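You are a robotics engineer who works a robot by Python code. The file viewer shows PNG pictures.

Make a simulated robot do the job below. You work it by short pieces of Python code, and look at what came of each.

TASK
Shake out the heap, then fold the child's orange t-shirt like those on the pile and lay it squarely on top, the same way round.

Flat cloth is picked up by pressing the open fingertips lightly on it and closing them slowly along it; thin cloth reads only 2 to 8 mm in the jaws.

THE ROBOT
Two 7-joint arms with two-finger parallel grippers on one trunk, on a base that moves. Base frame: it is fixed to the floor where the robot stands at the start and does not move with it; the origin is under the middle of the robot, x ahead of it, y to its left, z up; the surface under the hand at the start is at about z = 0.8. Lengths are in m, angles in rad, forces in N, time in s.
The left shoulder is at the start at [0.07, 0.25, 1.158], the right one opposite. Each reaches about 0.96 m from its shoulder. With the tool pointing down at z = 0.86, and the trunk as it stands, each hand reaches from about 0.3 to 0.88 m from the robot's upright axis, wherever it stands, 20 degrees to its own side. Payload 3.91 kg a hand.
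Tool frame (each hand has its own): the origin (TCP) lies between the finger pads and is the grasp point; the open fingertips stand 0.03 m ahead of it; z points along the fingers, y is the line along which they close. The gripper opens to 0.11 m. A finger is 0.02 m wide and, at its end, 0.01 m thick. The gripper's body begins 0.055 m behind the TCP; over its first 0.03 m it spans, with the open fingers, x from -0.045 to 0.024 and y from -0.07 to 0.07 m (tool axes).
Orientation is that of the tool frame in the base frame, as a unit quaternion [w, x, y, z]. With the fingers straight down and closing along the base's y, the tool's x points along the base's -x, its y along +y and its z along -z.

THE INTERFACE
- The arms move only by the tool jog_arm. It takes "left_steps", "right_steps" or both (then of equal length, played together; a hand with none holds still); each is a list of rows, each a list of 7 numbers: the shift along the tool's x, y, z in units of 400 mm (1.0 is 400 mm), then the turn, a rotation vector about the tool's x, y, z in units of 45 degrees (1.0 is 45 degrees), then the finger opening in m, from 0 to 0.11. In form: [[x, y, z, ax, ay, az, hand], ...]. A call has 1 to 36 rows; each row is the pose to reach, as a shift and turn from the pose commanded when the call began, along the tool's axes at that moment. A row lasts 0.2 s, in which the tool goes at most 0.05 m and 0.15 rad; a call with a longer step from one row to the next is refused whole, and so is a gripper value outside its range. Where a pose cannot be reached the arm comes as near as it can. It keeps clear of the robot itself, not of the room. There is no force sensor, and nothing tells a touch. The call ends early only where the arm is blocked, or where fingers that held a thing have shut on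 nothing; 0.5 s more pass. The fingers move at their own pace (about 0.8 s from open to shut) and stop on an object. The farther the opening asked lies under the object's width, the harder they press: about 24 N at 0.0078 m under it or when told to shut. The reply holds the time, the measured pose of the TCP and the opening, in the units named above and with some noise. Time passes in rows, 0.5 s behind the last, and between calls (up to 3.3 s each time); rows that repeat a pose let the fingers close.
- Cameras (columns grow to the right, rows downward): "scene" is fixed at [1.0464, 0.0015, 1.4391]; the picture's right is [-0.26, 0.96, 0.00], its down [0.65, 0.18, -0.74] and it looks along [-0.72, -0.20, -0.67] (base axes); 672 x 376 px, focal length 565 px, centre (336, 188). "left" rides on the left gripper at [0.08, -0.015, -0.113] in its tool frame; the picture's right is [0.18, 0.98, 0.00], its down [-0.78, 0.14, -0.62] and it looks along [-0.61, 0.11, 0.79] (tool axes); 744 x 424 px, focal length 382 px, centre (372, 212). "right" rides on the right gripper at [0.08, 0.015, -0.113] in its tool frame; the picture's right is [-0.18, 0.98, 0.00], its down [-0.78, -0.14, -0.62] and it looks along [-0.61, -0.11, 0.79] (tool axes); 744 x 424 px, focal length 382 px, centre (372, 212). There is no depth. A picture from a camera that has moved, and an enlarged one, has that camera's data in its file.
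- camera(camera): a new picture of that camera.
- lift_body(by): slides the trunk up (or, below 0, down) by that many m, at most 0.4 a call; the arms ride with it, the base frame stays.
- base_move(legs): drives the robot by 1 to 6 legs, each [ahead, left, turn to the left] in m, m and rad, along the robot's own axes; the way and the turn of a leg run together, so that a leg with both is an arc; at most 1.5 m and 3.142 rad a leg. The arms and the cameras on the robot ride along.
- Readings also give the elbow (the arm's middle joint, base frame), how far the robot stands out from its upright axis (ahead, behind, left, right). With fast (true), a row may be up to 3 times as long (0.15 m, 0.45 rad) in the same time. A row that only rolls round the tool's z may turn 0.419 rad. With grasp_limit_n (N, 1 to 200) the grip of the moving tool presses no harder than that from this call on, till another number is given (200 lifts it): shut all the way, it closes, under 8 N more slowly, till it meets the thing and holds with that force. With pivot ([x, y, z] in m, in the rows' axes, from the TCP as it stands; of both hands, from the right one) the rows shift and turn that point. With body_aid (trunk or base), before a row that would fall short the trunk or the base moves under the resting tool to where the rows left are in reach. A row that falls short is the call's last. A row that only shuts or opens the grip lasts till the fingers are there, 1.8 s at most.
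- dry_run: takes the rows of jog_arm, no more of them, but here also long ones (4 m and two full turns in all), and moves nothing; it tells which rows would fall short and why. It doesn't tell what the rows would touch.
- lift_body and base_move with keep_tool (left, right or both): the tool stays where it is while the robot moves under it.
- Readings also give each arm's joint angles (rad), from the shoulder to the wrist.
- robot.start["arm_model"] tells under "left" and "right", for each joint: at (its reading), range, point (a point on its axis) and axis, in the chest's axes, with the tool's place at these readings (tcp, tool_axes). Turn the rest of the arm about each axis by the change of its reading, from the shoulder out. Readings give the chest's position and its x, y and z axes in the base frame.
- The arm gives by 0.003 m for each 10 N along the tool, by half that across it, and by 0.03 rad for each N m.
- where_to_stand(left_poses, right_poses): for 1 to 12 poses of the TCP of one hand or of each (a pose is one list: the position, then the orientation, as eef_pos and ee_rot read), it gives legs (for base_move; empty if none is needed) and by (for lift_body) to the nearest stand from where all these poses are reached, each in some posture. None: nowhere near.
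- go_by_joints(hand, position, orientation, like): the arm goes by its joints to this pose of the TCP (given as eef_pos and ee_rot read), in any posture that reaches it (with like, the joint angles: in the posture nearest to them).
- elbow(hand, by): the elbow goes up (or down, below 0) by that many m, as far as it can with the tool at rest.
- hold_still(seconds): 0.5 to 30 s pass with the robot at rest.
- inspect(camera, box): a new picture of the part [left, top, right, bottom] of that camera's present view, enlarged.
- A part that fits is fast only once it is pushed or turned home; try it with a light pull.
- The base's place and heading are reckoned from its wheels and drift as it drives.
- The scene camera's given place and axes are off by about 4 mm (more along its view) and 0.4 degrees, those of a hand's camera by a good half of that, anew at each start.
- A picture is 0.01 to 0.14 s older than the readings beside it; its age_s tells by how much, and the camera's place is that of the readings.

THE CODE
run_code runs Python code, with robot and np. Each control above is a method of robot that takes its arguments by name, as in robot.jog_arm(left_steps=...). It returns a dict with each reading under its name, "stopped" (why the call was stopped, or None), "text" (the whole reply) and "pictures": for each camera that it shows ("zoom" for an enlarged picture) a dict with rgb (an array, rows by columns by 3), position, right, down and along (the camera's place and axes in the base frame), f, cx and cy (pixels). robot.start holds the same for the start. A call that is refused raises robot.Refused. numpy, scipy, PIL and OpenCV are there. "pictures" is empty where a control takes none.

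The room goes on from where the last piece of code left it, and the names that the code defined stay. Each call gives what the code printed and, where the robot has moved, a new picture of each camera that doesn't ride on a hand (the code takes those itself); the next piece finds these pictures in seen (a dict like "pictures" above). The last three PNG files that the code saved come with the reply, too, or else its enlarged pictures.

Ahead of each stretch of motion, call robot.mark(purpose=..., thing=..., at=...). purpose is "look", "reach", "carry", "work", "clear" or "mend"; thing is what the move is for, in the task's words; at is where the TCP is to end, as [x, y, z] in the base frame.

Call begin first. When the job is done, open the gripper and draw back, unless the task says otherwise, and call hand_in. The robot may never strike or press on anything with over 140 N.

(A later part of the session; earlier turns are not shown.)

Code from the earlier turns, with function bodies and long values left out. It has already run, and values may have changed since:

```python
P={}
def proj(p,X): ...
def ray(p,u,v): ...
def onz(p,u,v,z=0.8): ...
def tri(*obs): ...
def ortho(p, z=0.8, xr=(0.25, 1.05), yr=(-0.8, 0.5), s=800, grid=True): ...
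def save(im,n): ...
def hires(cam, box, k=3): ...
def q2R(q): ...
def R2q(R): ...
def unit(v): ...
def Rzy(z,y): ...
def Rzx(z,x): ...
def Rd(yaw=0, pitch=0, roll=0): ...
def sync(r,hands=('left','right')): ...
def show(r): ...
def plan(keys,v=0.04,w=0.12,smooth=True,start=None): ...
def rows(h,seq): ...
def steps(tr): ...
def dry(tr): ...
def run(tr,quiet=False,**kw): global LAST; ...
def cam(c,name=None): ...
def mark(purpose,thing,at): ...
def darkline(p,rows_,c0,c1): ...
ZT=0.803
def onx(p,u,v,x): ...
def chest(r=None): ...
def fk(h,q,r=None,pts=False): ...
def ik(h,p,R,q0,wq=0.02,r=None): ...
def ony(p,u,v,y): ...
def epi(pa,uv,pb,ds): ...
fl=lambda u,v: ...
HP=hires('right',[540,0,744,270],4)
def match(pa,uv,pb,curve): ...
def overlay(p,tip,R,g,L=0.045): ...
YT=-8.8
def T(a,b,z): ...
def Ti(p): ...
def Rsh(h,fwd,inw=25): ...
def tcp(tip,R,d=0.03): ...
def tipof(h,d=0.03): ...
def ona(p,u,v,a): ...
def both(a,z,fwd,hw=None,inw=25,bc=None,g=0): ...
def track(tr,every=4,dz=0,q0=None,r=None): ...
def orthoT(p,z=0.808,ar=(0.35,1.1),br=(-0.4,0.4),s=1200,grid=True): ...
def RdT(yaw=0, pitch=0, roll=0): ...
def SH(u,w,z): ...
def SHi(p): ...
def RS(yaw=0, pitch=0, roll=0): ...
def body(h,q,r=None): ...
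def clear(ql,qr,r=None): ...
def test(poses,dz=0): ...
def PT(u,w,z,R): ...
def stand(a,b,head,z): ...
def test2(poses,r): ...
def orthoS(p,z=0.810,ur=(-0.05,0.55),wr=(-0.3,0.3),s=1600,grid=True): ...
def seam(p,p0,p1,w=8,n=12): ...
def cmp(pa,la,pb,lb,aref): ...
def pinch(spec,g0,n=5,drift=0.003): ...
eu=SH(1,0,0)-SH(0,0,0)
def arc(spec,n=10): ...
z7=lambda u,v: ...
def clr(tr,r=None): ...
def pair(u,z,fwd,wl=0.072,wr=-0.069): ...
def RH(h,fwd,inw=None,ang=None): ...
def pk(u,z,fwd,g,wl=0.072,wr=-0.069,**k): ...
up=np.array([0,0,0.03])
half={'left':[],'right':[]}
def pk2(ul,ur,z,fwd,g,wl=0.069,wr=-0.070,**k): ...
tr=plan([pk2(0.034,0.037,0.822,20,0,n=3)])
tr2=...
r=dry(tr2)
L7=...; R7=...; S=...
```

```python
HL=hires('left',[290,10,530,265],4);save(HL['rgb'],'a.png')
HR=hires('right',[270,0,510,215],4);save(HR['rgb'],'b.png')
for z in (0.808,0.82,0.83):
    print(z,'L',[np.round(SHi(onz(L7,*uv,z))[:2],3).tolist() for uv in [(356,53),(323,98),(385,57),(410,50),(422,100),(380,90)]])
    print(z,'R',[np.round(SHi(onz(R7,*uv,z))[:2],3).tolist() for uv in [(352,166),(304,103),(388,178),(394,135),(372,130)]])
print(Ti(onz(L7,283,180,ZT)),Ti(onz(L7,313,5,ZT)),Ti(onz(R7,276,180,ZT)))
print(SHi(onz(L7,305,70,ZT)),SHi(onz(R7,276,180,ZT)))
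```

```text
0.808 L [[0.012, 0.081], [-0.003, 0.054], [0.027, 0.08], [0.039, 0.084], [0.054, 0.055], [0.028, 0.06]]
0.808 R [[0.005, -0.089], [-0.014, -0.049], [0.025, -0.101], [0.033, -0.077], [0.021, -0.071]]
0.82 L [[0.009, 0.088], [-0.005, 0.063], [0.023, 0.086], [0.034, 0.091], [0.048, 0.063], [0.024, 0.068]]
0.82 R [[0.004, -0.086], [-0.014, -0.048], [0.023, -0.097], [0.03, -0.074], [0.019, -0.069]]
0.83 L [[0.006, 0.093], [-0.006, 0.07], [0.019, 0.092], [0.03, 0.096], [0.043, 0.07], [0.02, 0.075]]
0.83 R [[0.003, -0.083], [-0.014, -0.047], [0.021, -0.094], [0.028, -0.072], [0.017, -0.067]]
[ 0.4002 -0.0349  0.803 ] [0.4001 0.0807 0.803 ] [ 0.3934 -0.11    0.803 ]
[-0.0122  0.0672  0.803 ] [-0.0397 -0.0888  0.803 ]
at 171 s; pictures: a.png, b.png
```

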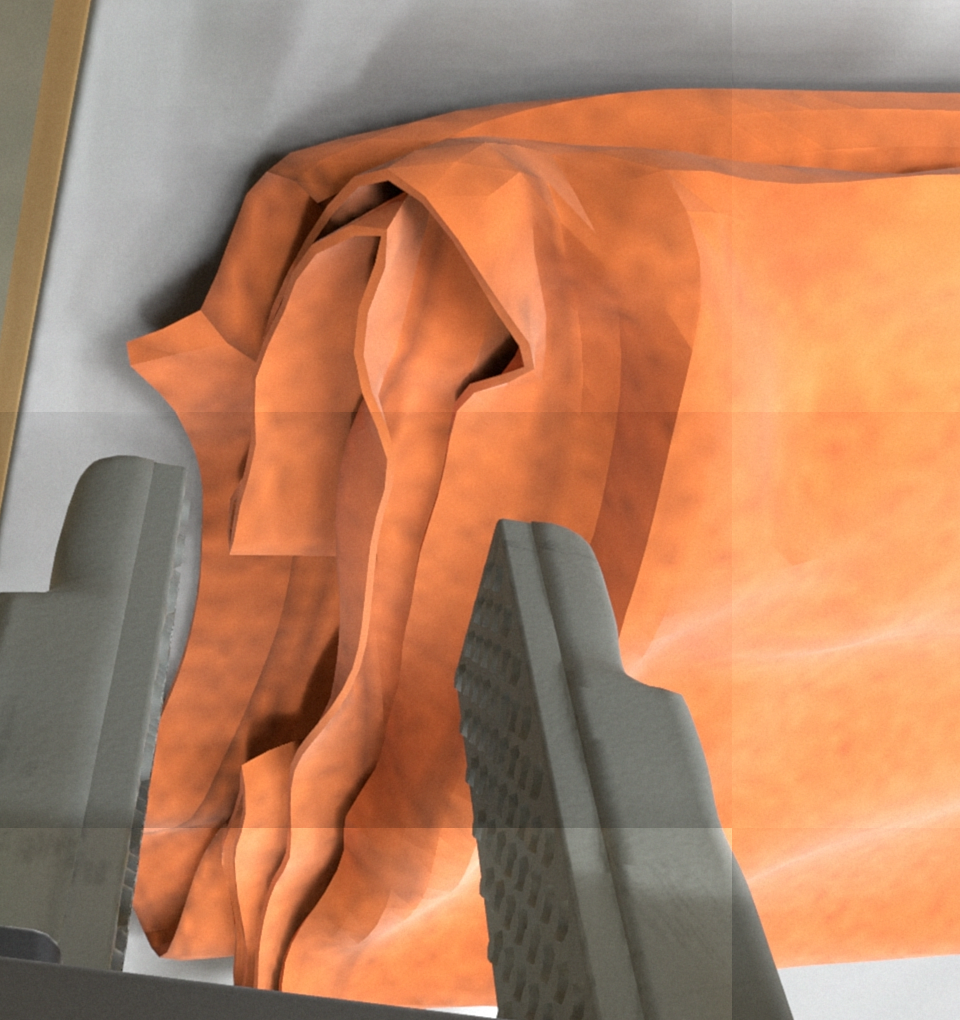

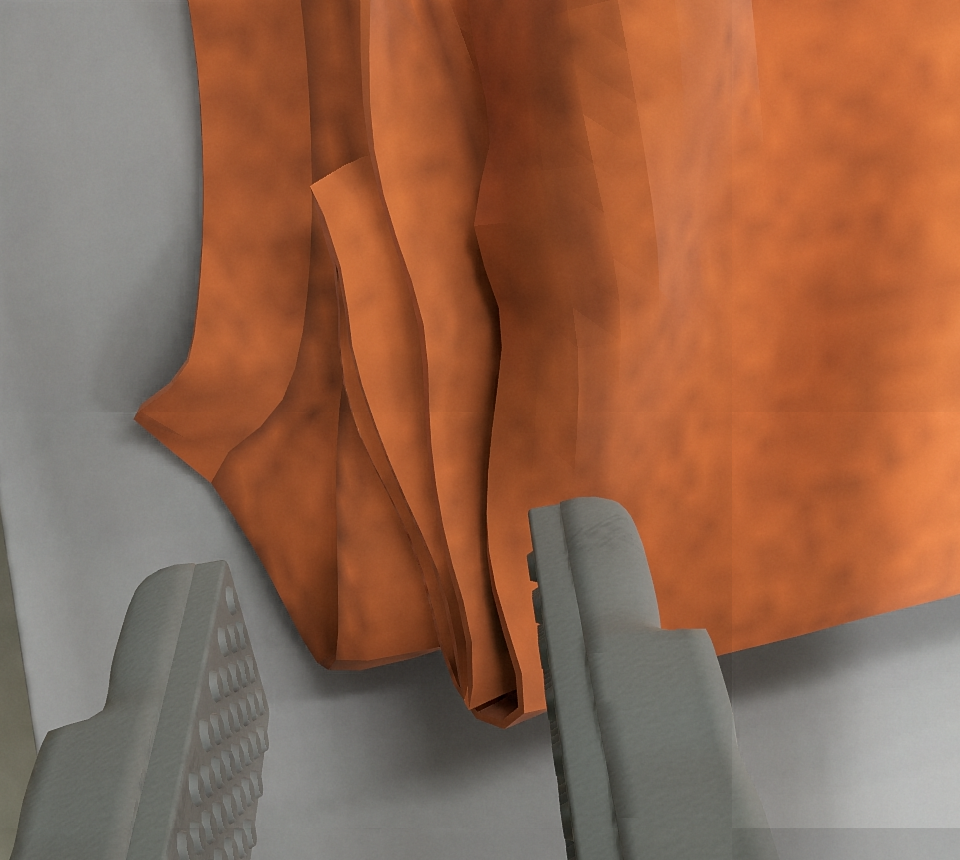

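```python
G0=0.052
mark('reach',"folded t-shirt, at its fold",SH(0.245,0.07,0.837))
tr=plan([pk2(0.12,0.12,0.885,2,0.045,0.070,-0.066),pk2(0.235,0.232,0.862,-12,G0,0.070,-0.066)],v=0.035)
r=dry(tr)
if 'every row' in r['text']:
    run(tr)
    L7=cam('left','a.png');R7=cam('right','b.png')
```

```text
{'left': (8, np.float64(0.032), 0.061), 'right': (8, np.float64(0.031), 0.061)} every row is in reach
t 173.3 stopped None
left [ 0.6593 -0.0122  0.8905] err [ 1.5  0.  -0.1] rot err 0.005 grip 0.0525 q [1.101, 0.468, -1.45, 1.553, 1.443, -1.349, -0.456] elb [0.535, 0.3622, 1.1199]
right [ 0.6502 -0.1618  0.8916] err [0.2 0.8 1.3] rot err 0.007 grip 0.0525 q [1.18, 0.559, -1.553, 1.56, -1.58, 1.292, -0.651] elb [0.454, -0.4919, 1.1501]
at 173 s; pictures: scene, a.png, b.png
```

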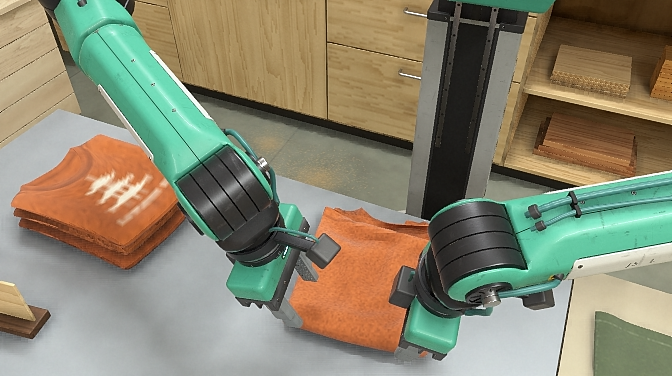

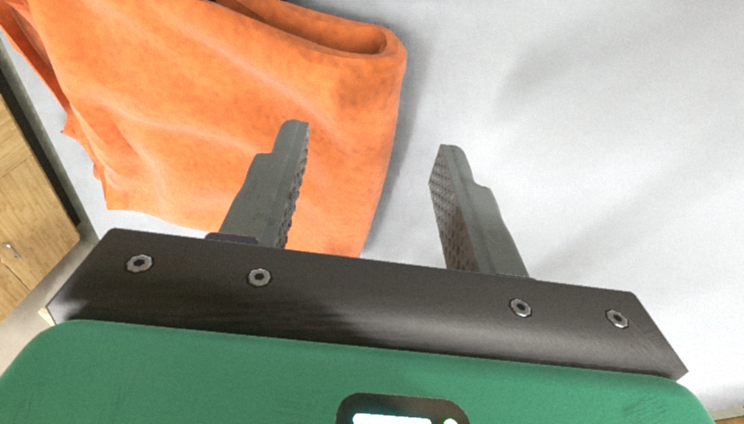

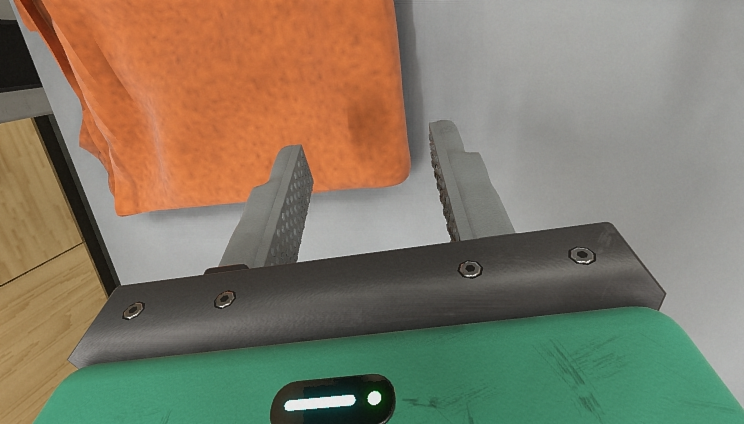

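```python
for z in (0.815,):
    print(z,'L',[np.round(SHi(onz(L7,*uv,z))[:2],3).tolist() for uv in [(390,32),(406,55),(399,100),(384,185),(362,250)]])
    print(z,'R',[np.round(SHi(onz(R7,*uv,z))[:2],3).tolist() for uv in [(398,184),(409,170),(405,100),(395,3)]])
Rl,Rr=RH('left',-12),RH('right',-12)
cl,cr=SH(0.217+G0/2,0.069,0.8095),SH(0.215+G0/2,-0.066,0.8085)
tr=plan([dict(left=(tcp(cl+up*0.8,Rl),Rl,G0),right=(tcp(cr+up*0.8,Rr),Rr,G0),n=2),dict(left=(tcp(cl,Rl),Rl,G0),right=(tcp(cr,Rr),Rr,G0),n=3)])
r=dry(tr)
if 'every row' in r['text']:
    run(tr)
    L7=cam('left','a.png');R7=cam('right','b.png')
```

```text
0.815 L [[0.228, 0.101], [0.237, 0.093], [0.24, 0.069], [0.244, 0.007], [0.242, -0.071]]
0.815 R [[0.23, -0.096], [0.237, -0.088], [0.24, -0.051], [0.242, -0.006]]
{'left': (5, np.float64(0.017), 0.0), 'right': (5, np.float64(0.018), 0.0)} every row is in reach
t 174.6 stopped None
left [ 0.666  -0.0133  0.8406] err [0.2 0.2 2.5] rot err 0.003 grip 0.0522 q [1.042, 0.429, -1.466, 1.445, 1.405, -1.292, -0.527] elb [0.528, 0.348, 1.0979]
right [ 0.6593 -0.1632  0.8381] err [ 0.3 -0.4  1.3] rot err 0.005 grip 0.0525 q [1.115, 0.511, -1.573, 1.438, -1.609, 1.234, -0.73] elb [0.4541, -0.476, 1.1261]
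at 175 s; pictures: scene, a.png, b.png
```

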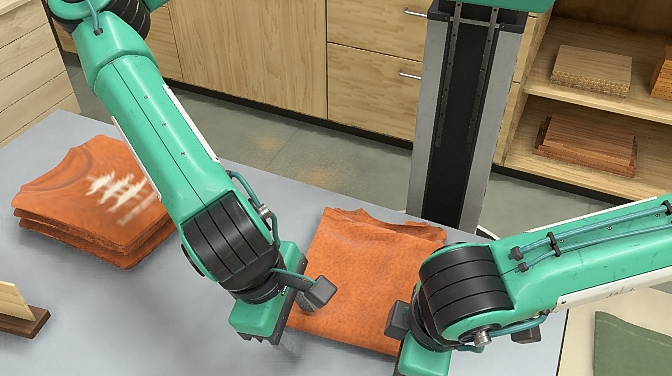

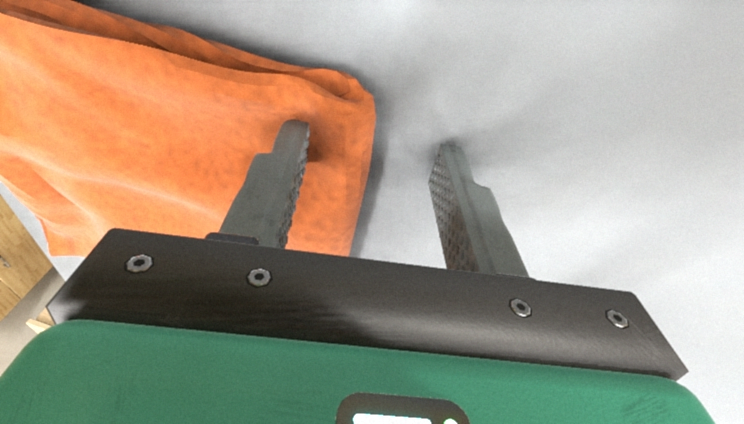

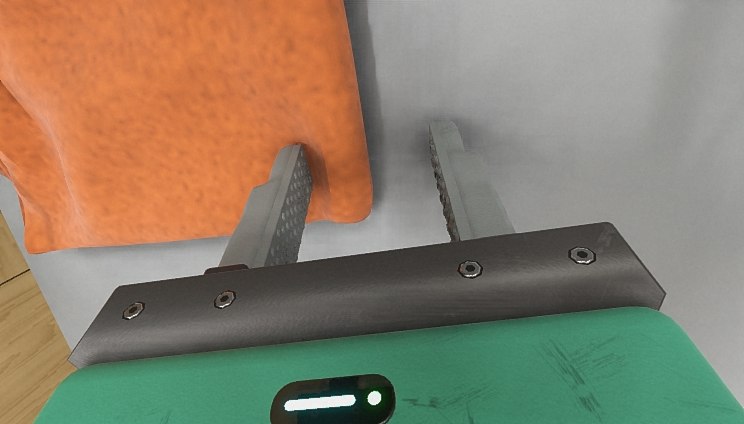

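```python
tr={}
n=6
for h,c,R in (('left',cl+[0,0,0.0005],Rl),('right',cr,Rr)):
    s=[]
    for i in range(n+2):
        fa=min((i+0.6)/n,1) if i else 0.0
        fg=min(max(i-0.2,0)/n,1)
        g=G0*(1-fg);g=0 if g<0.009 else g
        s.append((tcp(c-eu*0.022*fa-np.array([0,0,0.0048*min(fa*1.15,1)]),R),R,g))
    tr[h]=s
run(tr)
print(SHi(tipof('left')),SHi(tipof('right')))
HL=hires('left',[200,0,500,260],3);save(HL['rgb'],'a.png')
HR=hires('right',[200,0,500,260],3);save(HR['rgb'],'b.png')
```

```text
t 176.4 stopped None
left [ 0.6463 -0.0138  0.8392] err [ 2.5 -1.   5.4] rot err 0.004 grip 0.0085 q [1.026, 0.449, -1.473, 1.51, 1.377, -1.285, -0.476] elb [0.5239, 0.3562, 1.0938]
right [ 0.6389 -0.1621  0.8363] err [1.9 0.1 4.3] rot err 0.009 grip 0.0085 q [1.114, 0.545, -1.599, 1.511, -1.623, 1.197, -0.679] elb [0.4459, -0.4872, 1.1269]
[0.221  0.069  0.8052] [ 0.219  -0.066   0.8037]
at 178 s; pictures: scene, a.png, b.png
```

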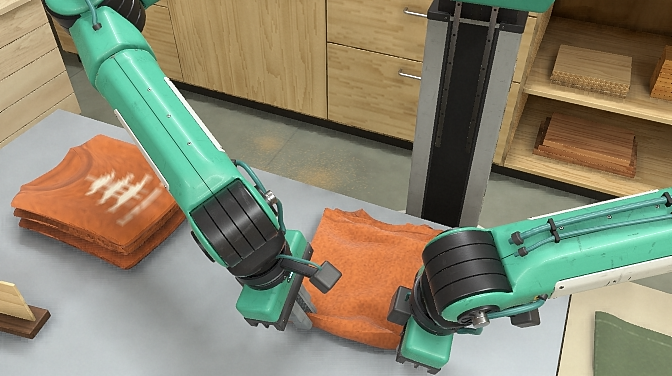

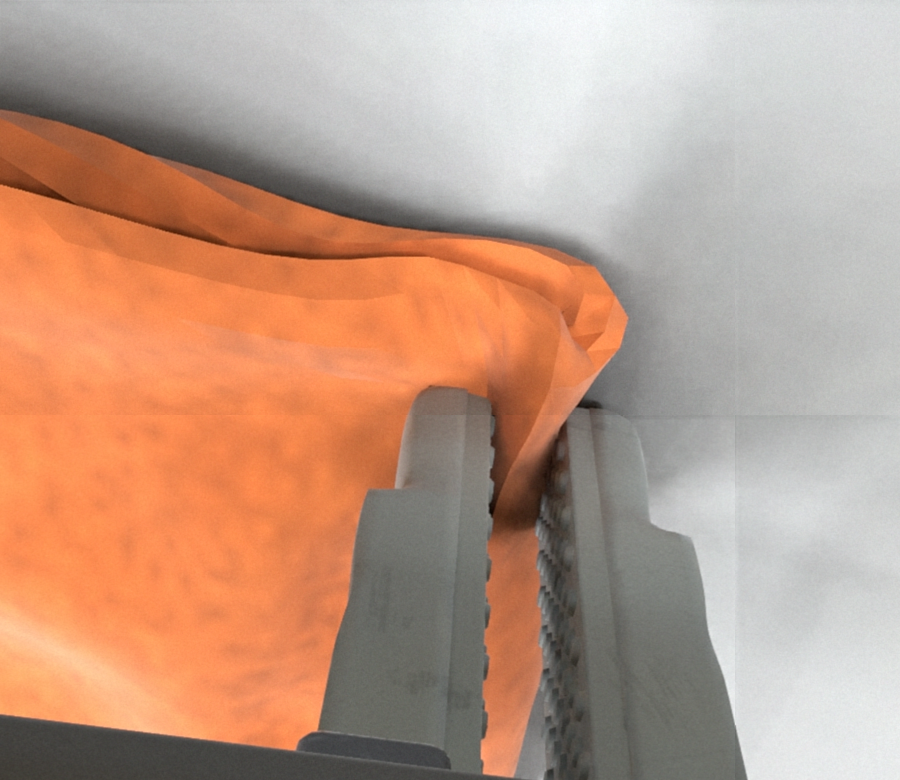

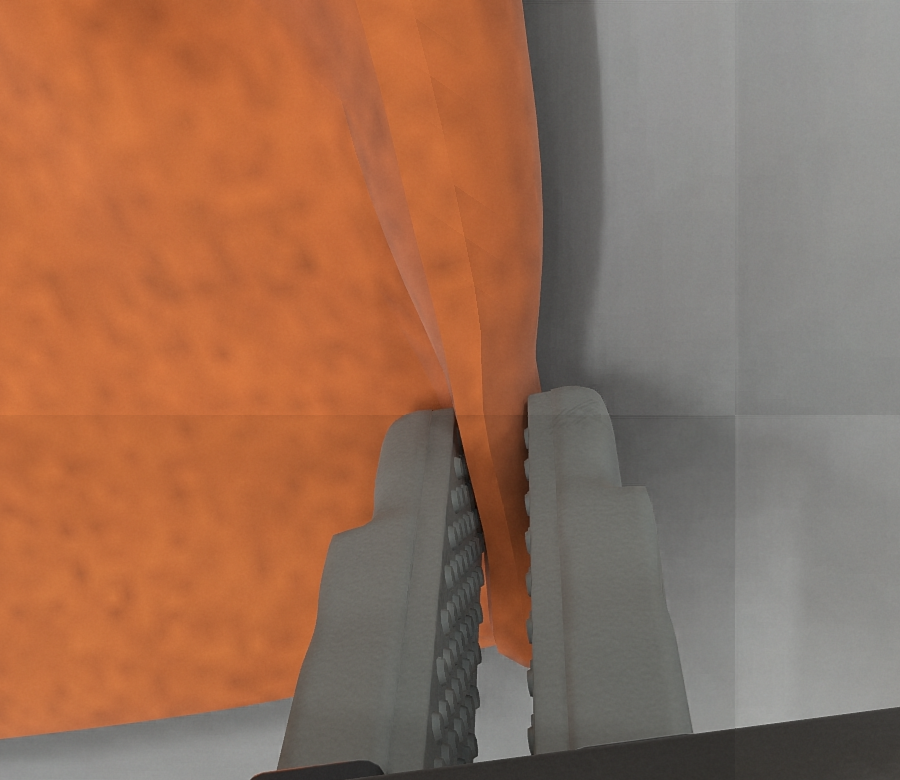

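```python
print('sign top',Ti(tri((HP,262,200),(P['scene'],14,284))[0]),tri((HP,262,200),(P['scene'],14,284))[1])
SP=hires('scene',[0,120,215,285],4.5)
Zs=SP
save(orthoT(SP,z=0.851,ar=(0.43,0.73),br=(-0.62,-0.26),s=2600),'a.png')
save(orthoT(HP,z=0.851,ar=(0.43,0.73),br=(-0.62,-0.26),s=2600),'b.png')
PA=-89.3
def fin(b,z,fwd,ac=0.583):
    o=[]
    for h,d in (('left',0.0665),('right',-0.0685)):
        R=RH(h,fwd,ang=YT+PA);o.append((tcp(T(ac+d,b,z),R),R))
    return tuple(o)
poses=[fin(-0.50,1.13,10),fin(-0.58,1.09,18),fin(-0.45,0.97,28),fin(-0.337,0.875,40),fin(-0.29,0.90,35)]
for st in ((0.08,-0.15,-35,1.285),(0.07,-0.25,-30,1.285),(0.07,-0.2,-45,1.285),(0.09,0.0,-45,1.285)):
    print(st);test2(poses,stand(*st))
```

```text
sign top [ 0.8023 -0.3696  0.8982] [array([-5.7,  4.4]), array([-2. , -0.4])]
(0.08, -0.15, -35, 1.285)
[ 1.46  0.35 -1.24  1.3   1.63 -1.66 -1.59] 0.0 0.0 | [ 1.55  0.44 -1.41  1.93 -1.84  1.68  0.8 ] 0.0 0.0 clear 0.054
[ 1.41  0.22 -1.25  1.12  1.56 -1.47 -1.69] 0.0 0.0 | [ 1.53  0.54 -1.5   1.91 -2.    1.63  0.68] 0.0 0.0 clear 0.054
[ 1.11  0.62 -1.23  1.59  1.48 -1.17 -1.73] 0.0 0.0 | [ 1.37  0.21 -1.72  1.9  -2.28  1.76  1.01] 0.0 0.0 clear 0.054
[ 0.8   0.91 -1.18  1.74  1.56 -0.81 -2.06] 0.0 0.0 | [ 1.2  -0.16 -1.92  1.62 -2.43  1.89  1.16] 0.0 0.0 clear 0.055
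[ 0.83  1.02 -1.18  1.83  1.57 -0.9  -2.  ] 0.0 0.0 | [ 1.19 -0.21 -1.84  1.63 -2.39  1.91  1.18] 0.0 0.0 clear 0.055
(0.07, -0.25, -30, 1.285)
[ 1.43  0.47 -1.22  1.48  1.66 -1.69 -1.61] 0.0 0.0 | [ 1.55  0.32 -1.41  1.98 -1.84  1.75  1.05] 0.0 0.0 clear 0.054
[ 1.37  0.35 -1.23  1.35  1.58 -1.5  -1.68] 0.0 0.0 | [ 1.54  0.45 -1.52  2.   -1.97  1.73  0.93] 0.0 0.0 clear 0.054
[ 1.07  0.73 -1.2   1.7   1.53 -1.2  -1.83] 0.0 0.0 | [ 1.38  0.06 -1.75  1.86 -2.2   1.83  1.21] 0.0 0.0 clear 0.054
[ 0.74  1.01 -1.14  1.76  1.69 -0.85 -2.26] 0.0 0.0 | [ 1.2  -0.33 -1.96  1.48 -2.3   1.92  1.28] 0.0 0.0 clear 0.055
[ 0.77  1.12 -1.13  1.84  1.7  -0.94 -2.21] 0.0 0.0 | [ 1.14 -0.35 -1.82  1.49 -2.37  1.96  1.24] 0.003 0.02 clear 0.056
(0.07, -0.2, -45, 1.285)
[ 1.4   0.74 -1.18  1.61  1.67 -1.66 -1.5 ] 0.0 0.0 | [ 1.57  0.12 -1.43  1.77 -1.85  1.66  0.79] 0.0 0.0 clear 0.054
[ 1.34  0.62 -1.19  1.48  1.58 -1.48 -1.57] 0.0 0.0 | [ 1.55  0.22 -1.54  1.76 -1.99  1.61  0.69] 0.0 0.0 clear 0.054
[ 1.02  1.01 -1.19  1.82  1.54 -1.08 -1.71] 0.0 0.0 | [ 1.4  -0.1  -1.77  1.71 -2.23  1.7   0.99] 0.0 0.0 clear 0.054
[ 0.68  1.29 -1.21  1.88  1.78 -0.59 -2.2 ] 0.0 0.0 | [ 0.91 -0.35 -1.75  1.43 -2.81  1.96  0.82] 0.003 0.02 clear 0.057
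[ 0.7   1.41 -1.21  1.96  1.78 -0.67 -2.16] 0.0 0.0 | [ 0.86 -0.35 -1.67  1.52 -2.81  1.96  0.81] 0.018 0.08 clear 0.07
(0.09, 0.0, -45, 1.285)
[ 1.51  0.22 -1.26  0.94  1.59 -1.62 -1.65] 0.0 0.0 | [ 1.57  0.44 -1.44  1.65 -1.82  1.53  0.38] 0.0 0.0 clear 0.054
[ 1.48  0.04 -1.25  0.62  1.56 -1.43 -1.83] 0.0 0.0 | [ 1.54  0.49 -1.52  1.57 -1.96  1.44  0.26] 0.0 0.0 clear 0.054
[ 1.16  0.52 -1.24  1.37  1.45 -1.13 -1.67] 0.0 0.0 | [ 1.38  0.3  -1.69  1.75 -2.32  1.53  0.65] 0.0 0.0 clear 0.054
[ 0.86  0.82 -1.21  1.63  1.44 -0.75 -1.84] 0.0 0.0 | [ 1.22  0.01 -1.89  1.65 -2.57  1.71  0.9 ] 0.0 0.0 clear 0.055
[ 0.89  0.92 -1.22  1.75  1.44 -0.85 -1.76] 0.0 0.0 | [ 1.22 -0.03 -1.81  1.69 -2.5   1.76  0.92] 0.0 0.0 clear 0.055
at 178 s; pictures: a.png, b.png
```

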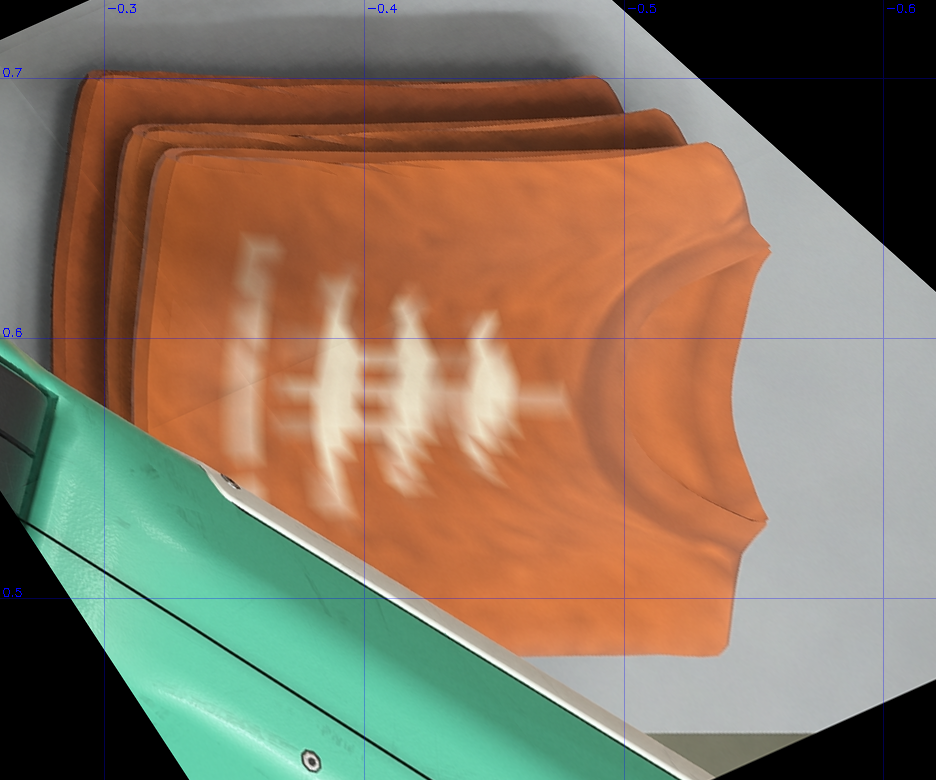

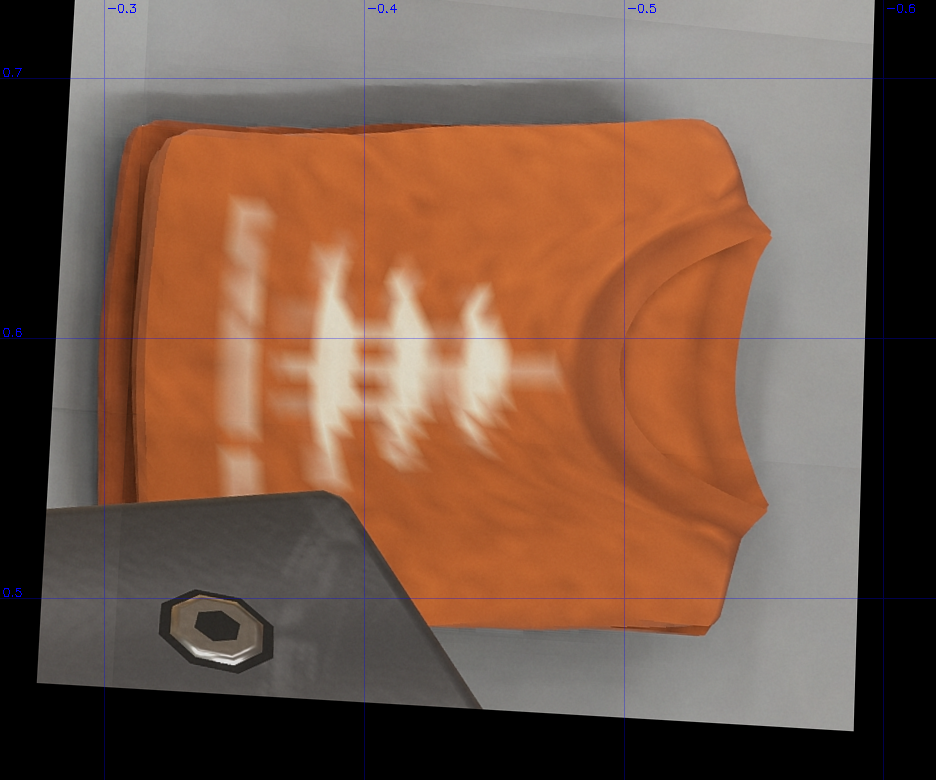

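```python
def pk3(u,z,fwd,**k):
    return dict(left=(*PT(u+0.001,0.069,z+0.0007,RH('left',fwd)),0),right=(*PT(u-0.001,-0.066,z-0.0007,RH('right',fwd)),0),**k)
tr=plan([pk3(0.21,0.85,-14,n=2),pk3(0.175,0.94,-12,n=3),pk3(0.125,1.02,-6,n=3),pk3(0.115,1.07,0,n=3),pk3(0.13,1.135,5,n=3)])
r=dry(tr)
if 'every row' in r['text']:
    mark('carry',"folded t-shirt, onto the pile",T(0.6495,-0.32,0.9))
    run(tr)
    L7=cam('left','a.png');R7=cam('right','b.png')
    S=hires('scene',[300,0,520,330],3);save(S['rgb'],'c.png')
```

```text
{'left': (14, np.float64(0.035), 0.035), 'right': (14, np.float64(0.035), 0.035)} every row is in reach
t 180.9 stopped None
left [ 0.5466 -0.0106  1.1649] err [ 1.4 -0.9  0.1] rot err 0.005 grip 0.0067 q [1.466, 0.548, -1.257, 2.185, 1.531, -1.62, 0.096] elb [0.56, 0.389, 1.253]
right [ 0.5385 -0.1582  1.1637] err [-0.   0.9  0.5] rot err 0.007 grip 0.0077 q [1.552, 0.764, -1.349, 2.224, -1.501, 1.478, -0.176] elb [0.4259, -0.5579, 1.2831]
at 182 s; pictures: scene, a.png, b.png, c.png
```

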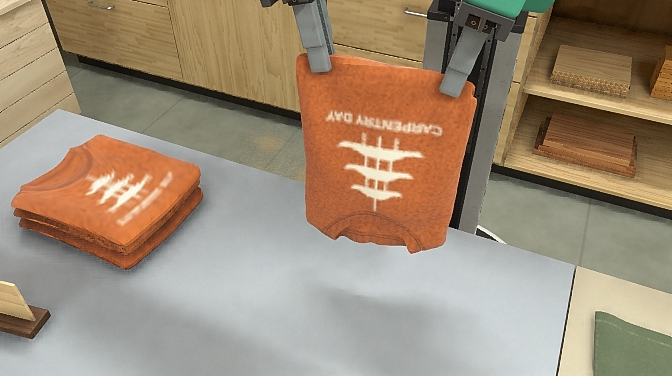

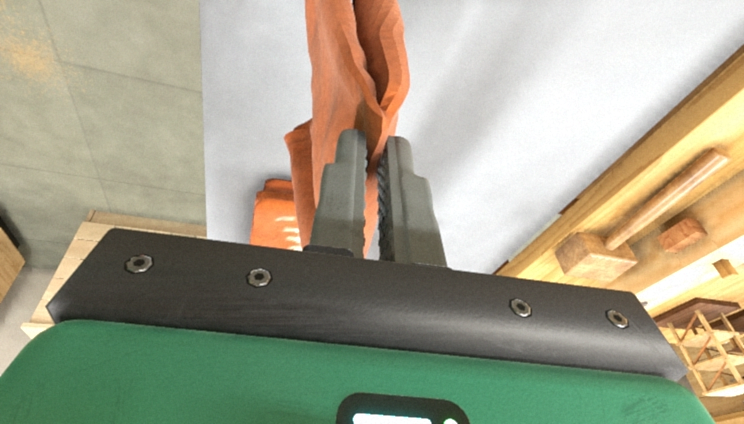

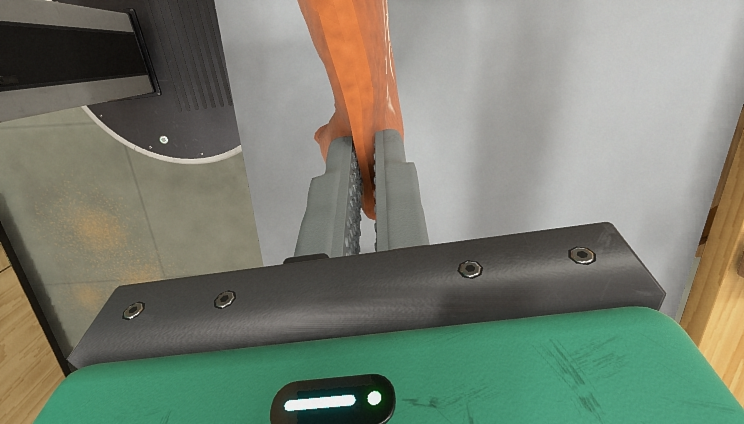

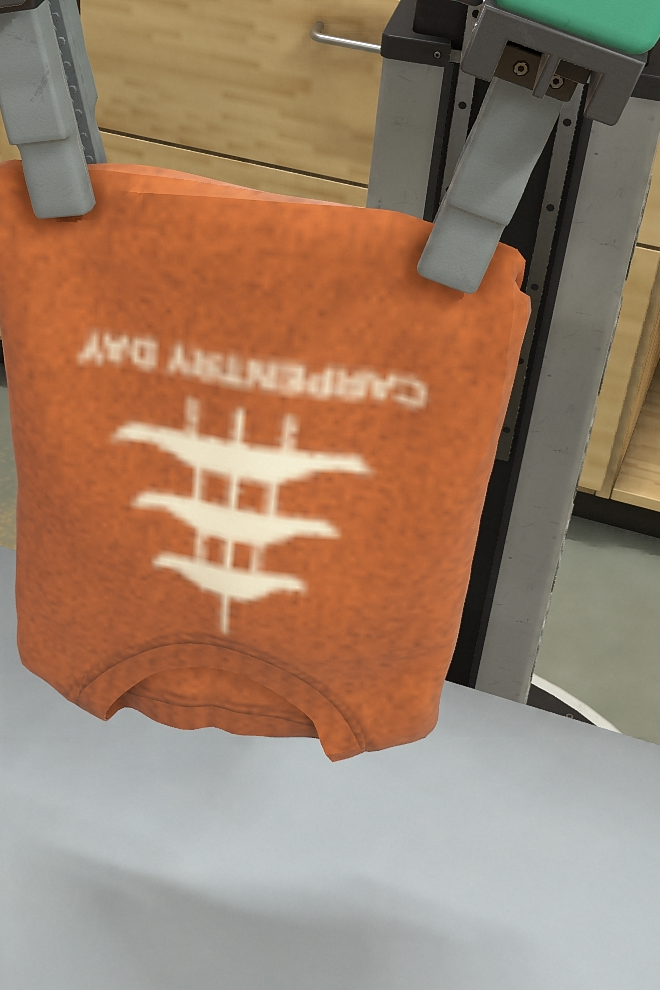

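```python
r=robot.base_move(legs=[[-0.008,0.0,float(np.radians(-46))]]);LAST=r;sync(r);show(r);print(r['robot x, y, heading'],Ti([*r['robot x, y, heading'][:2],0]))
print(Ti(tipof('left')),Ti(tipof('right')))
PA=-90.0
def hold(c,ang,fwd,g=0):
    # c: table-frame point midway between the fingertips, ang: table-frame heading fold->collar
    o={};e=np.array([-np.sin(np.radians(ang)),np.cos(np.radians(ang)),0])
    for h,s in (('left',1),('right',-1)):
        R=RH(h,fwd,ang=YT+ang);o[h]=(tcp(T(*(np.array(c)+e*s*0.0675)),R),R,g)
    return o
c0=(Ti(tipof('left'))+Ti(tipof('right')))/2;d=Ti(tipof('left'))-Ti(tipof('right'));a0=np.degrees(np.arctan2(-d[0],d[1]));print(c0,a0,np.linalg.norm(d))
AC=0.582
c1=np.array([AC,-0.58,1.105])
N=14;keys=[]
for i in range(1,N+1):
    s=i/N;e=s*s*(3-2*s)
    keys.append(dict(hold(c0+(c1-c0)*[e,e,e**3],a0+(PA-a0)*e,5+10*e),n=1))
tr=plan(keys,smooth=False)
print(clr(tr));r=dry(tr)
if 'every row' in r['text']:
    run(tr)
    L7=cam('left','a.png');R7=cam('right','b.png')
```

```text
t 184.6 stopped None
left [ 0.4102 -0.3226  1.1648] err [0. 0. 0.] rot err 0.000 grip 0.0065 q [1.466, 0.55, -1.257, 2.187, 1.531, -1.62, 0.098] elb [0.7041, -0.0521, 1.2531]
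right [ 0.2998 -0.4218  1.1636] err [0. 0. 0.] rot err 0.000 grip 0.0075 q [1.55, 0.766, -1.349, 2.225, -1.503, 1.478, -0.176] elb [-0.064, -0.624, 1.2819]
[0.0963, -0.0143, -0.878] [0.0974 0.0006 0.    ]
[ 0.4526 -0.2629  1.1357] [ 0.3675 -0.3666  1.1347]
[ 0.4101 -0.3147  1.1352] -39.38524225012224 0.13414270435283207
[0.054, 0.054, 0.054, 0.054, 0.054, 0.054, 0.054, 0.054, 0.054, 0.054, 0.054, 0.054, 0.054, 0.054]
{'left': (14, np.float64(0.04), 0.096), 'right': (14, np.float64(0.026), 0.096)} every row is in reach
t 188.6 stopped None
left [ 0.5624 -0.6699  1.1335] err [ 1.5 -3.8  0.3] rot err 0.002 grip 0.0063 q [1.585, -0.243, -1.227, 0.182, 1.55, -1.501, -2.032] elb [0.4891, -0.2729, 1.2961]
right [ 0.413  -0.6438  1.1326] err [-0.2 -0.5 -0.4] rot err 0.006 grip 0.007 q [1.55, 0.607, -1.466, 1.641, -1.906, 1.48, 0.269] elb [0.0002, -0.6201, 1.279]
at 189 s; pictures: scene, a.png, b.png
```

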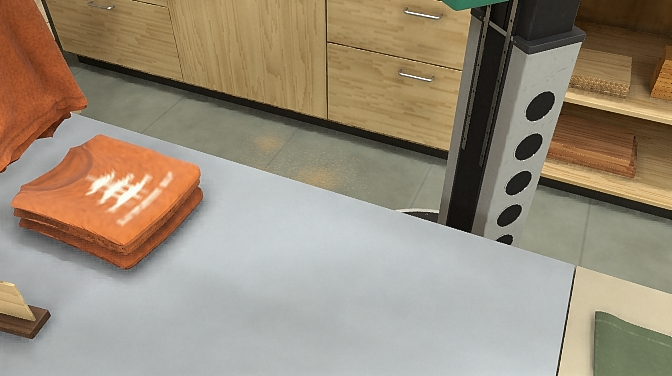

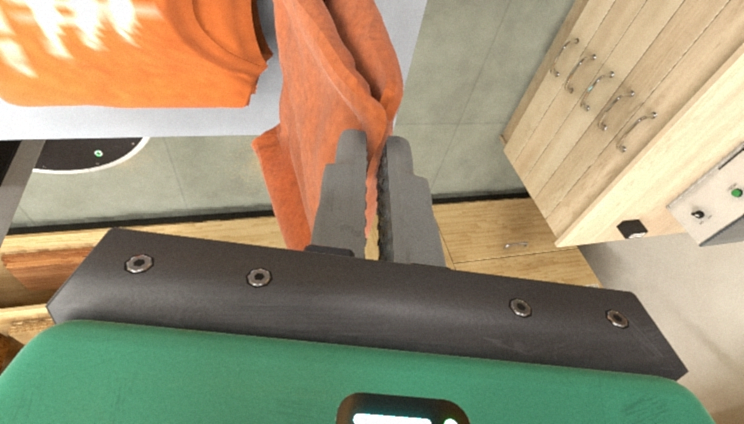

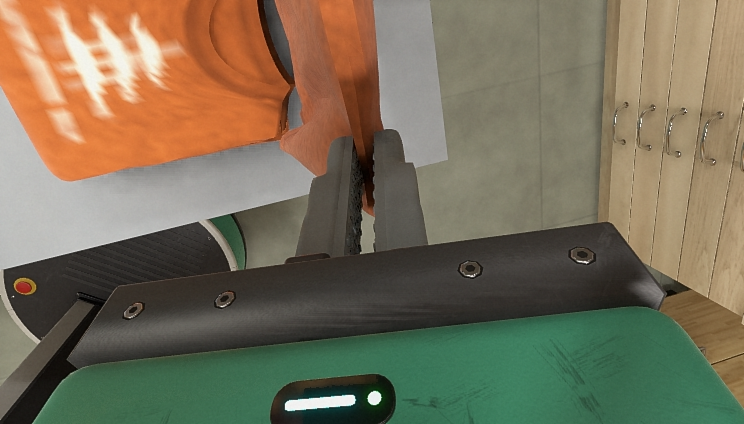

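```python
HR=hires('right',[0,0,460,230],2.5);HL=hires('left',[0,0,440,160],2.5)
save(orthoT(HR,z=0.851,ar=(0.43,0.73),br=(-0.62,-0.26),s=2600),'a.png')
save(orthoT(HL,z=0.851,ar=(0.43,0.73),br=(-0.62,-0.26),s=2600),'b.png')
print('table corner R',Ti(onz(R7,447,160,ZT)),'edge',Ti(onz(R7,3,268,ZT)),'L edge',Ti(onz(L7,3,140,ZT)),Ti(onz(L7,240,136,ZT)),'L right edge',Ti(onz(L7,425,3,ZT)))
print('scene corner',Ti(onz(P['scene'],59,109,ZT)))
print('collar tip',Ti(tri((R7,293,84),(L7,273,54))[0]),tri((R7,293,84),(L7,273,54))[1])
S=hires('scene',[0,0,220,280],3.5);save(S['rgb'],'c.png')
```

```text
table corner R [ 0.4118 -0.7278  0.803 ] edge [ 0.4053 -0.1945  0.803 ] L edge [ 0.4006 -0.251   0.803 ] [ 0.4032 -0.512   0.803 ] L right edge [ 0.5915 -0.723   0.803 ]
scene corner [ 0.4003 -0.7266  0.803 ]
collar tip [ 0.5393 -0.5569  0.8317] [array([-0.4,  0.1]), array([ 0.4, -0. ])]
at 189 s; pictures: a.png, b.png, c.png
```

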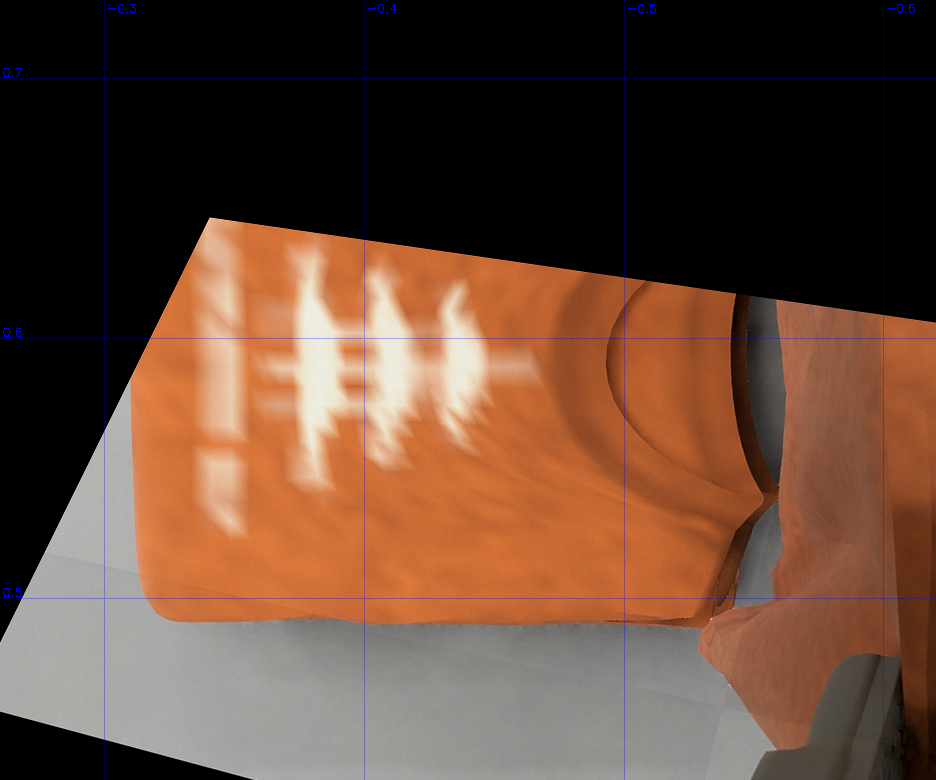

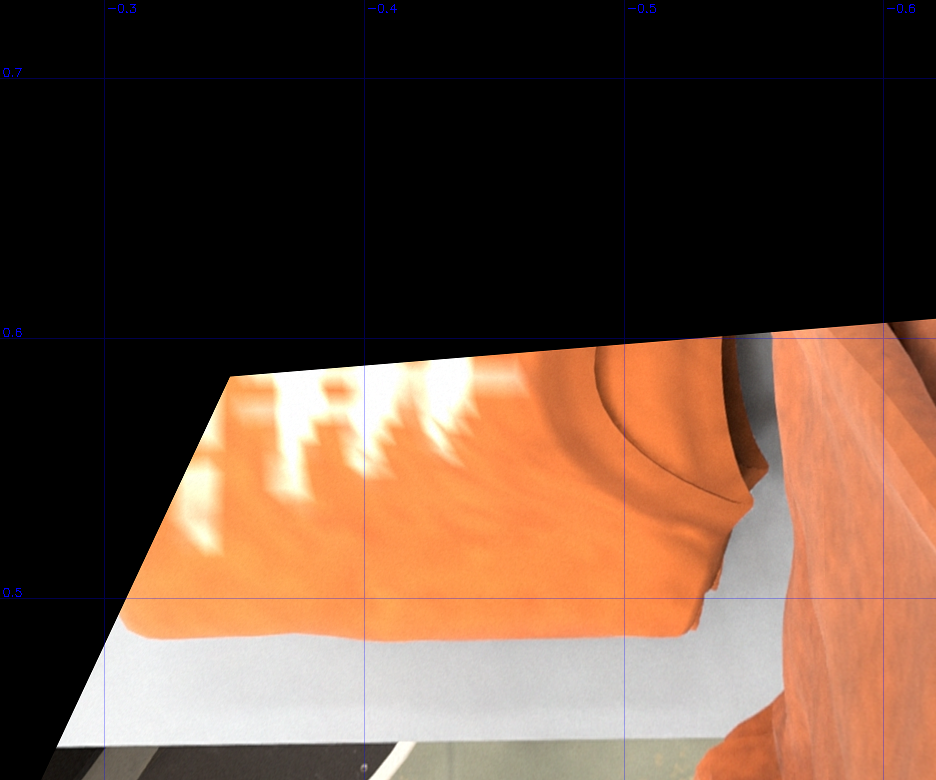

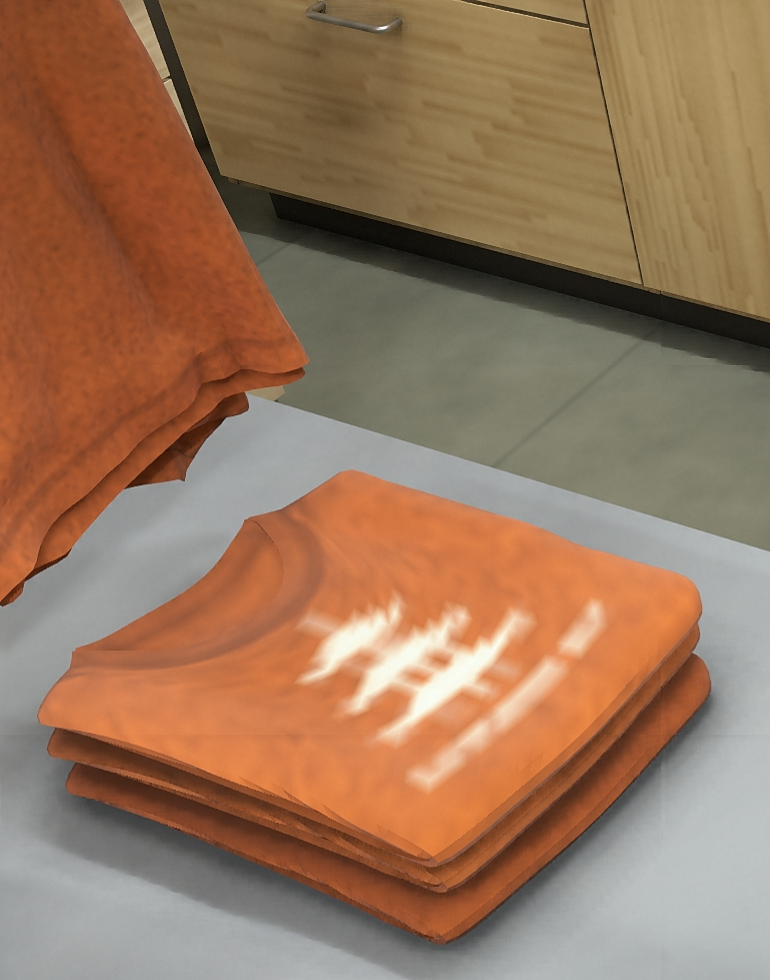

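```python
AC=0.586
keys=[dict(hold([AC,-0.594,1.075],PA,21),n=2),dict(hold([AC,-0.588,1.04],PA,23),n=2),dict(hold([AC,-0.53,1.028],PA,25),n=3),dict(hold([AC,-0.44,0.985],PA,29),n=4),dict(hold([AC,-0.375,0.935],PA,34),n=4),dict(hold([AC,-0.352,0.908],PA,37),n=2)]
tr=plan(keys)
print(clr(tr));r=dry(tr)
if 'every row' in r['text']:
    mark('carry',"folded t-shirt, onto the pile",hold([AC,-0.333,0.885],PA,40)['left'][0])
    run(tr)
    L7=cam('left','a.png');R7=cam('right','b.png')
    S=hires('scene',[0,80,230,280],4);save(S['rgb'],'c.png')
```

```text
[0.054, 0.054, 0.054, 0.054, 0.054, 0.054, 0.054, 0.054, 0.054, 0.054, 0.054, 0.054, 0.054, 0.054, 0.054, 0.054, 0.054]
{'left': (17, np.float64(0.027), 0.052), 'right': (17, np.float64(0.027), 0.052)} every row is in reach
t 194.0 stopped None
left [ 0.601  -0.4318  0.9314] err [-0.3 -0.3  0.1] rot err 0.007 grip 0.006 q [0.981, 0.696, -1.236, 1.588, 1.435, -0.894, -1.778] elb [0.6901, 0.0418, 1.1118]
right [ 0.4533 -0.4087  0.9309] err [-0.2  0.1 -0.2] rot err 0.007 grip 0.007 q [1.337, 0.127, -1.878, 1.772, -2.442, 1.7, 0.953] elb [0.169, -0.5421, 1.1849]
at 194 s; pictures: scene, a.png, b.png, c.png
```

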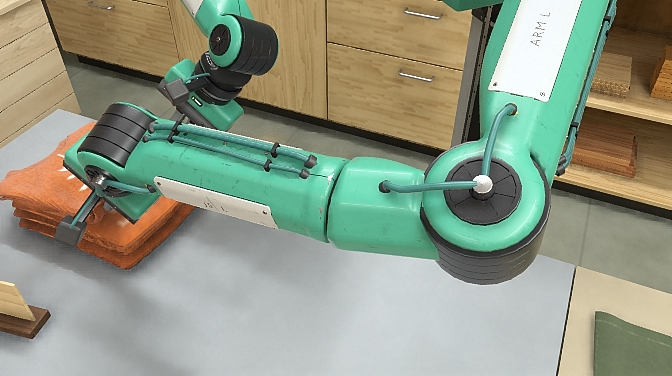

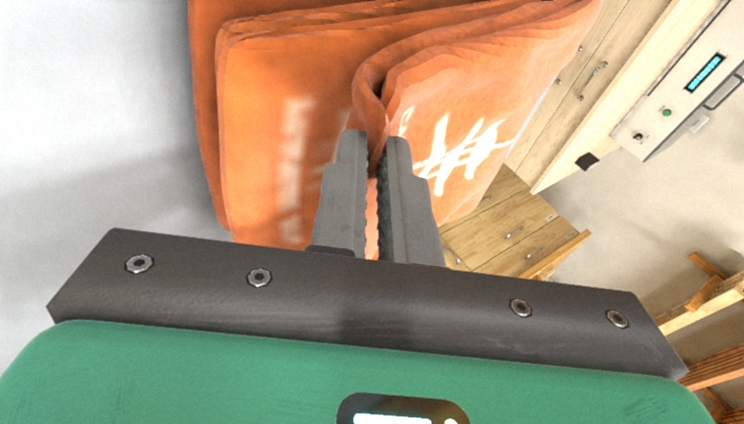

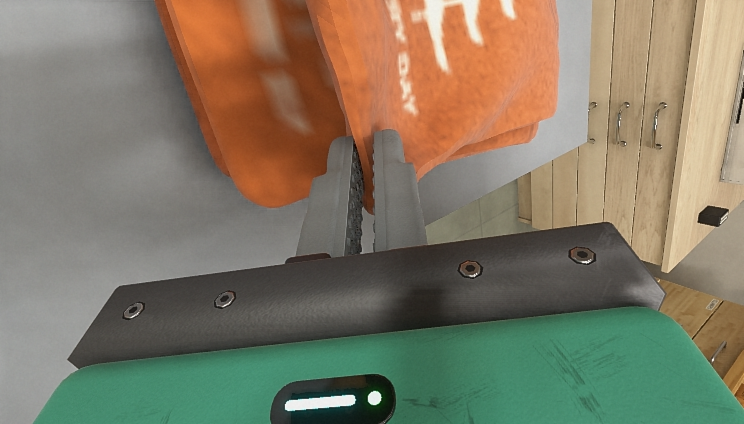

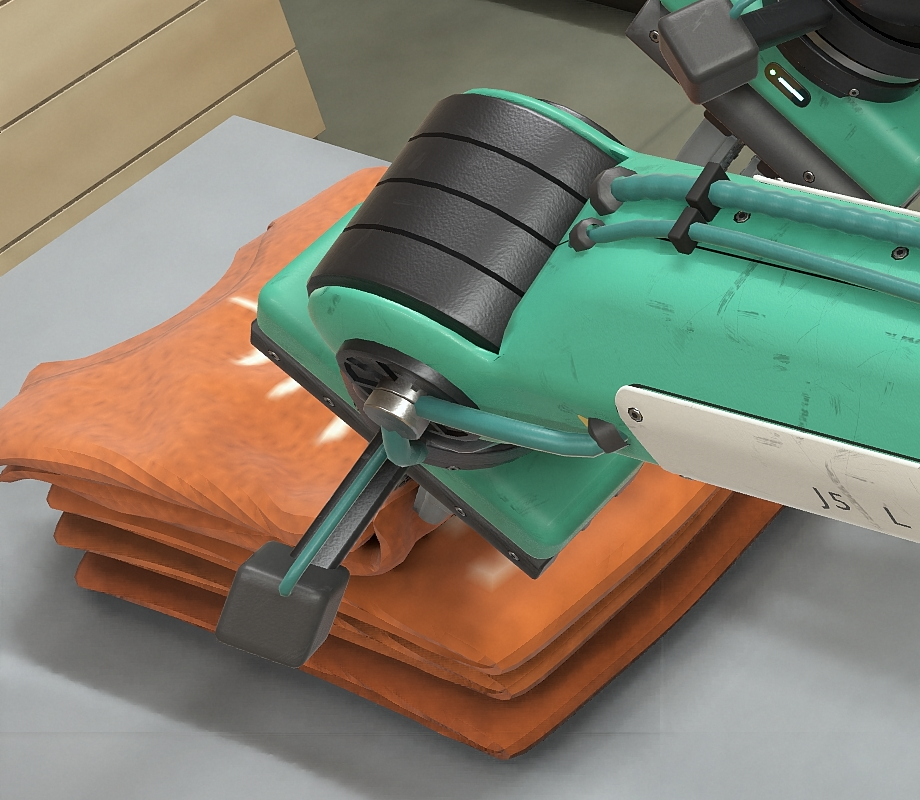

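```python
HR=hires('right',[140,0,600,240],2.2);save(HR['rgb'],'a.png')
HL=hires('left',[170,0,620,250],2.2);save(HL['rgb'],'b.png')
for z in (0.855,0.865,0.875):
    print(z,'R',[np.round(Ti(onz(R7,*uv,z))[:2],3).tolist() for uv in [(555,114),(537,135),(462,156),(275,207),(235,185)]])
    print(z,'S',[np.round(Ti(onz(S,*uv,z))[:2],3).tolist() for uv in [(22,384),(2,478),(140,500),(270,226),(368,168),(495,668)]])
    print(z,'L',[np.round(Ti(onz(L7,*uv,z))[:2],3).tolist() for uv in [(228,46),(330,30),(217,120)]])
```

```text
0.855 R [[0.485, -0.567], [0.473, -0.542], [0.481, -0.457], [0.494, -0.32], [0.512, -0.304]]
0.855 S [[0.63, -0.592], [0.673, -0.555], [0.661, -0.499], [0.51, -0.579], [0.459, -0.57], [0.674, -0.322]]
0.855 L [[0.681, -0.314], [0.681, -0.36], [0.647, -0.305]]
0.865 R [[0.489, -0.551], [0.478, -0.528], [0.485, -0.447], [0.497, -0.317], [0.514, -0.303]]
0.865 S [[0.637, -0.579], [0.679, -0.543], [0.667, -0.487], [0.519, -0.566], [0.469, -0.558], [0.68, -0.313]]
0.865 L [[0.687, -0.311], [0.687, -0.353], [0.656, -0.303]]
0.875 R [[0.493, -0.535], [0.483, -0.513], [0.489, -0.437], [0.501, -0.315], [0.517, -0.301]]
0.875 S [[0.644, -0.566], [0.685, -0.531], [0.673, -0.476], [0.528, -0.553], [0.479, -0.545], [0.686, -0.305]]
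0.875 L [[0.693, -0.307], [0.693, -0.347], [0.664, -0.3]]
at 194 s; pictures: a.png, b.png
```

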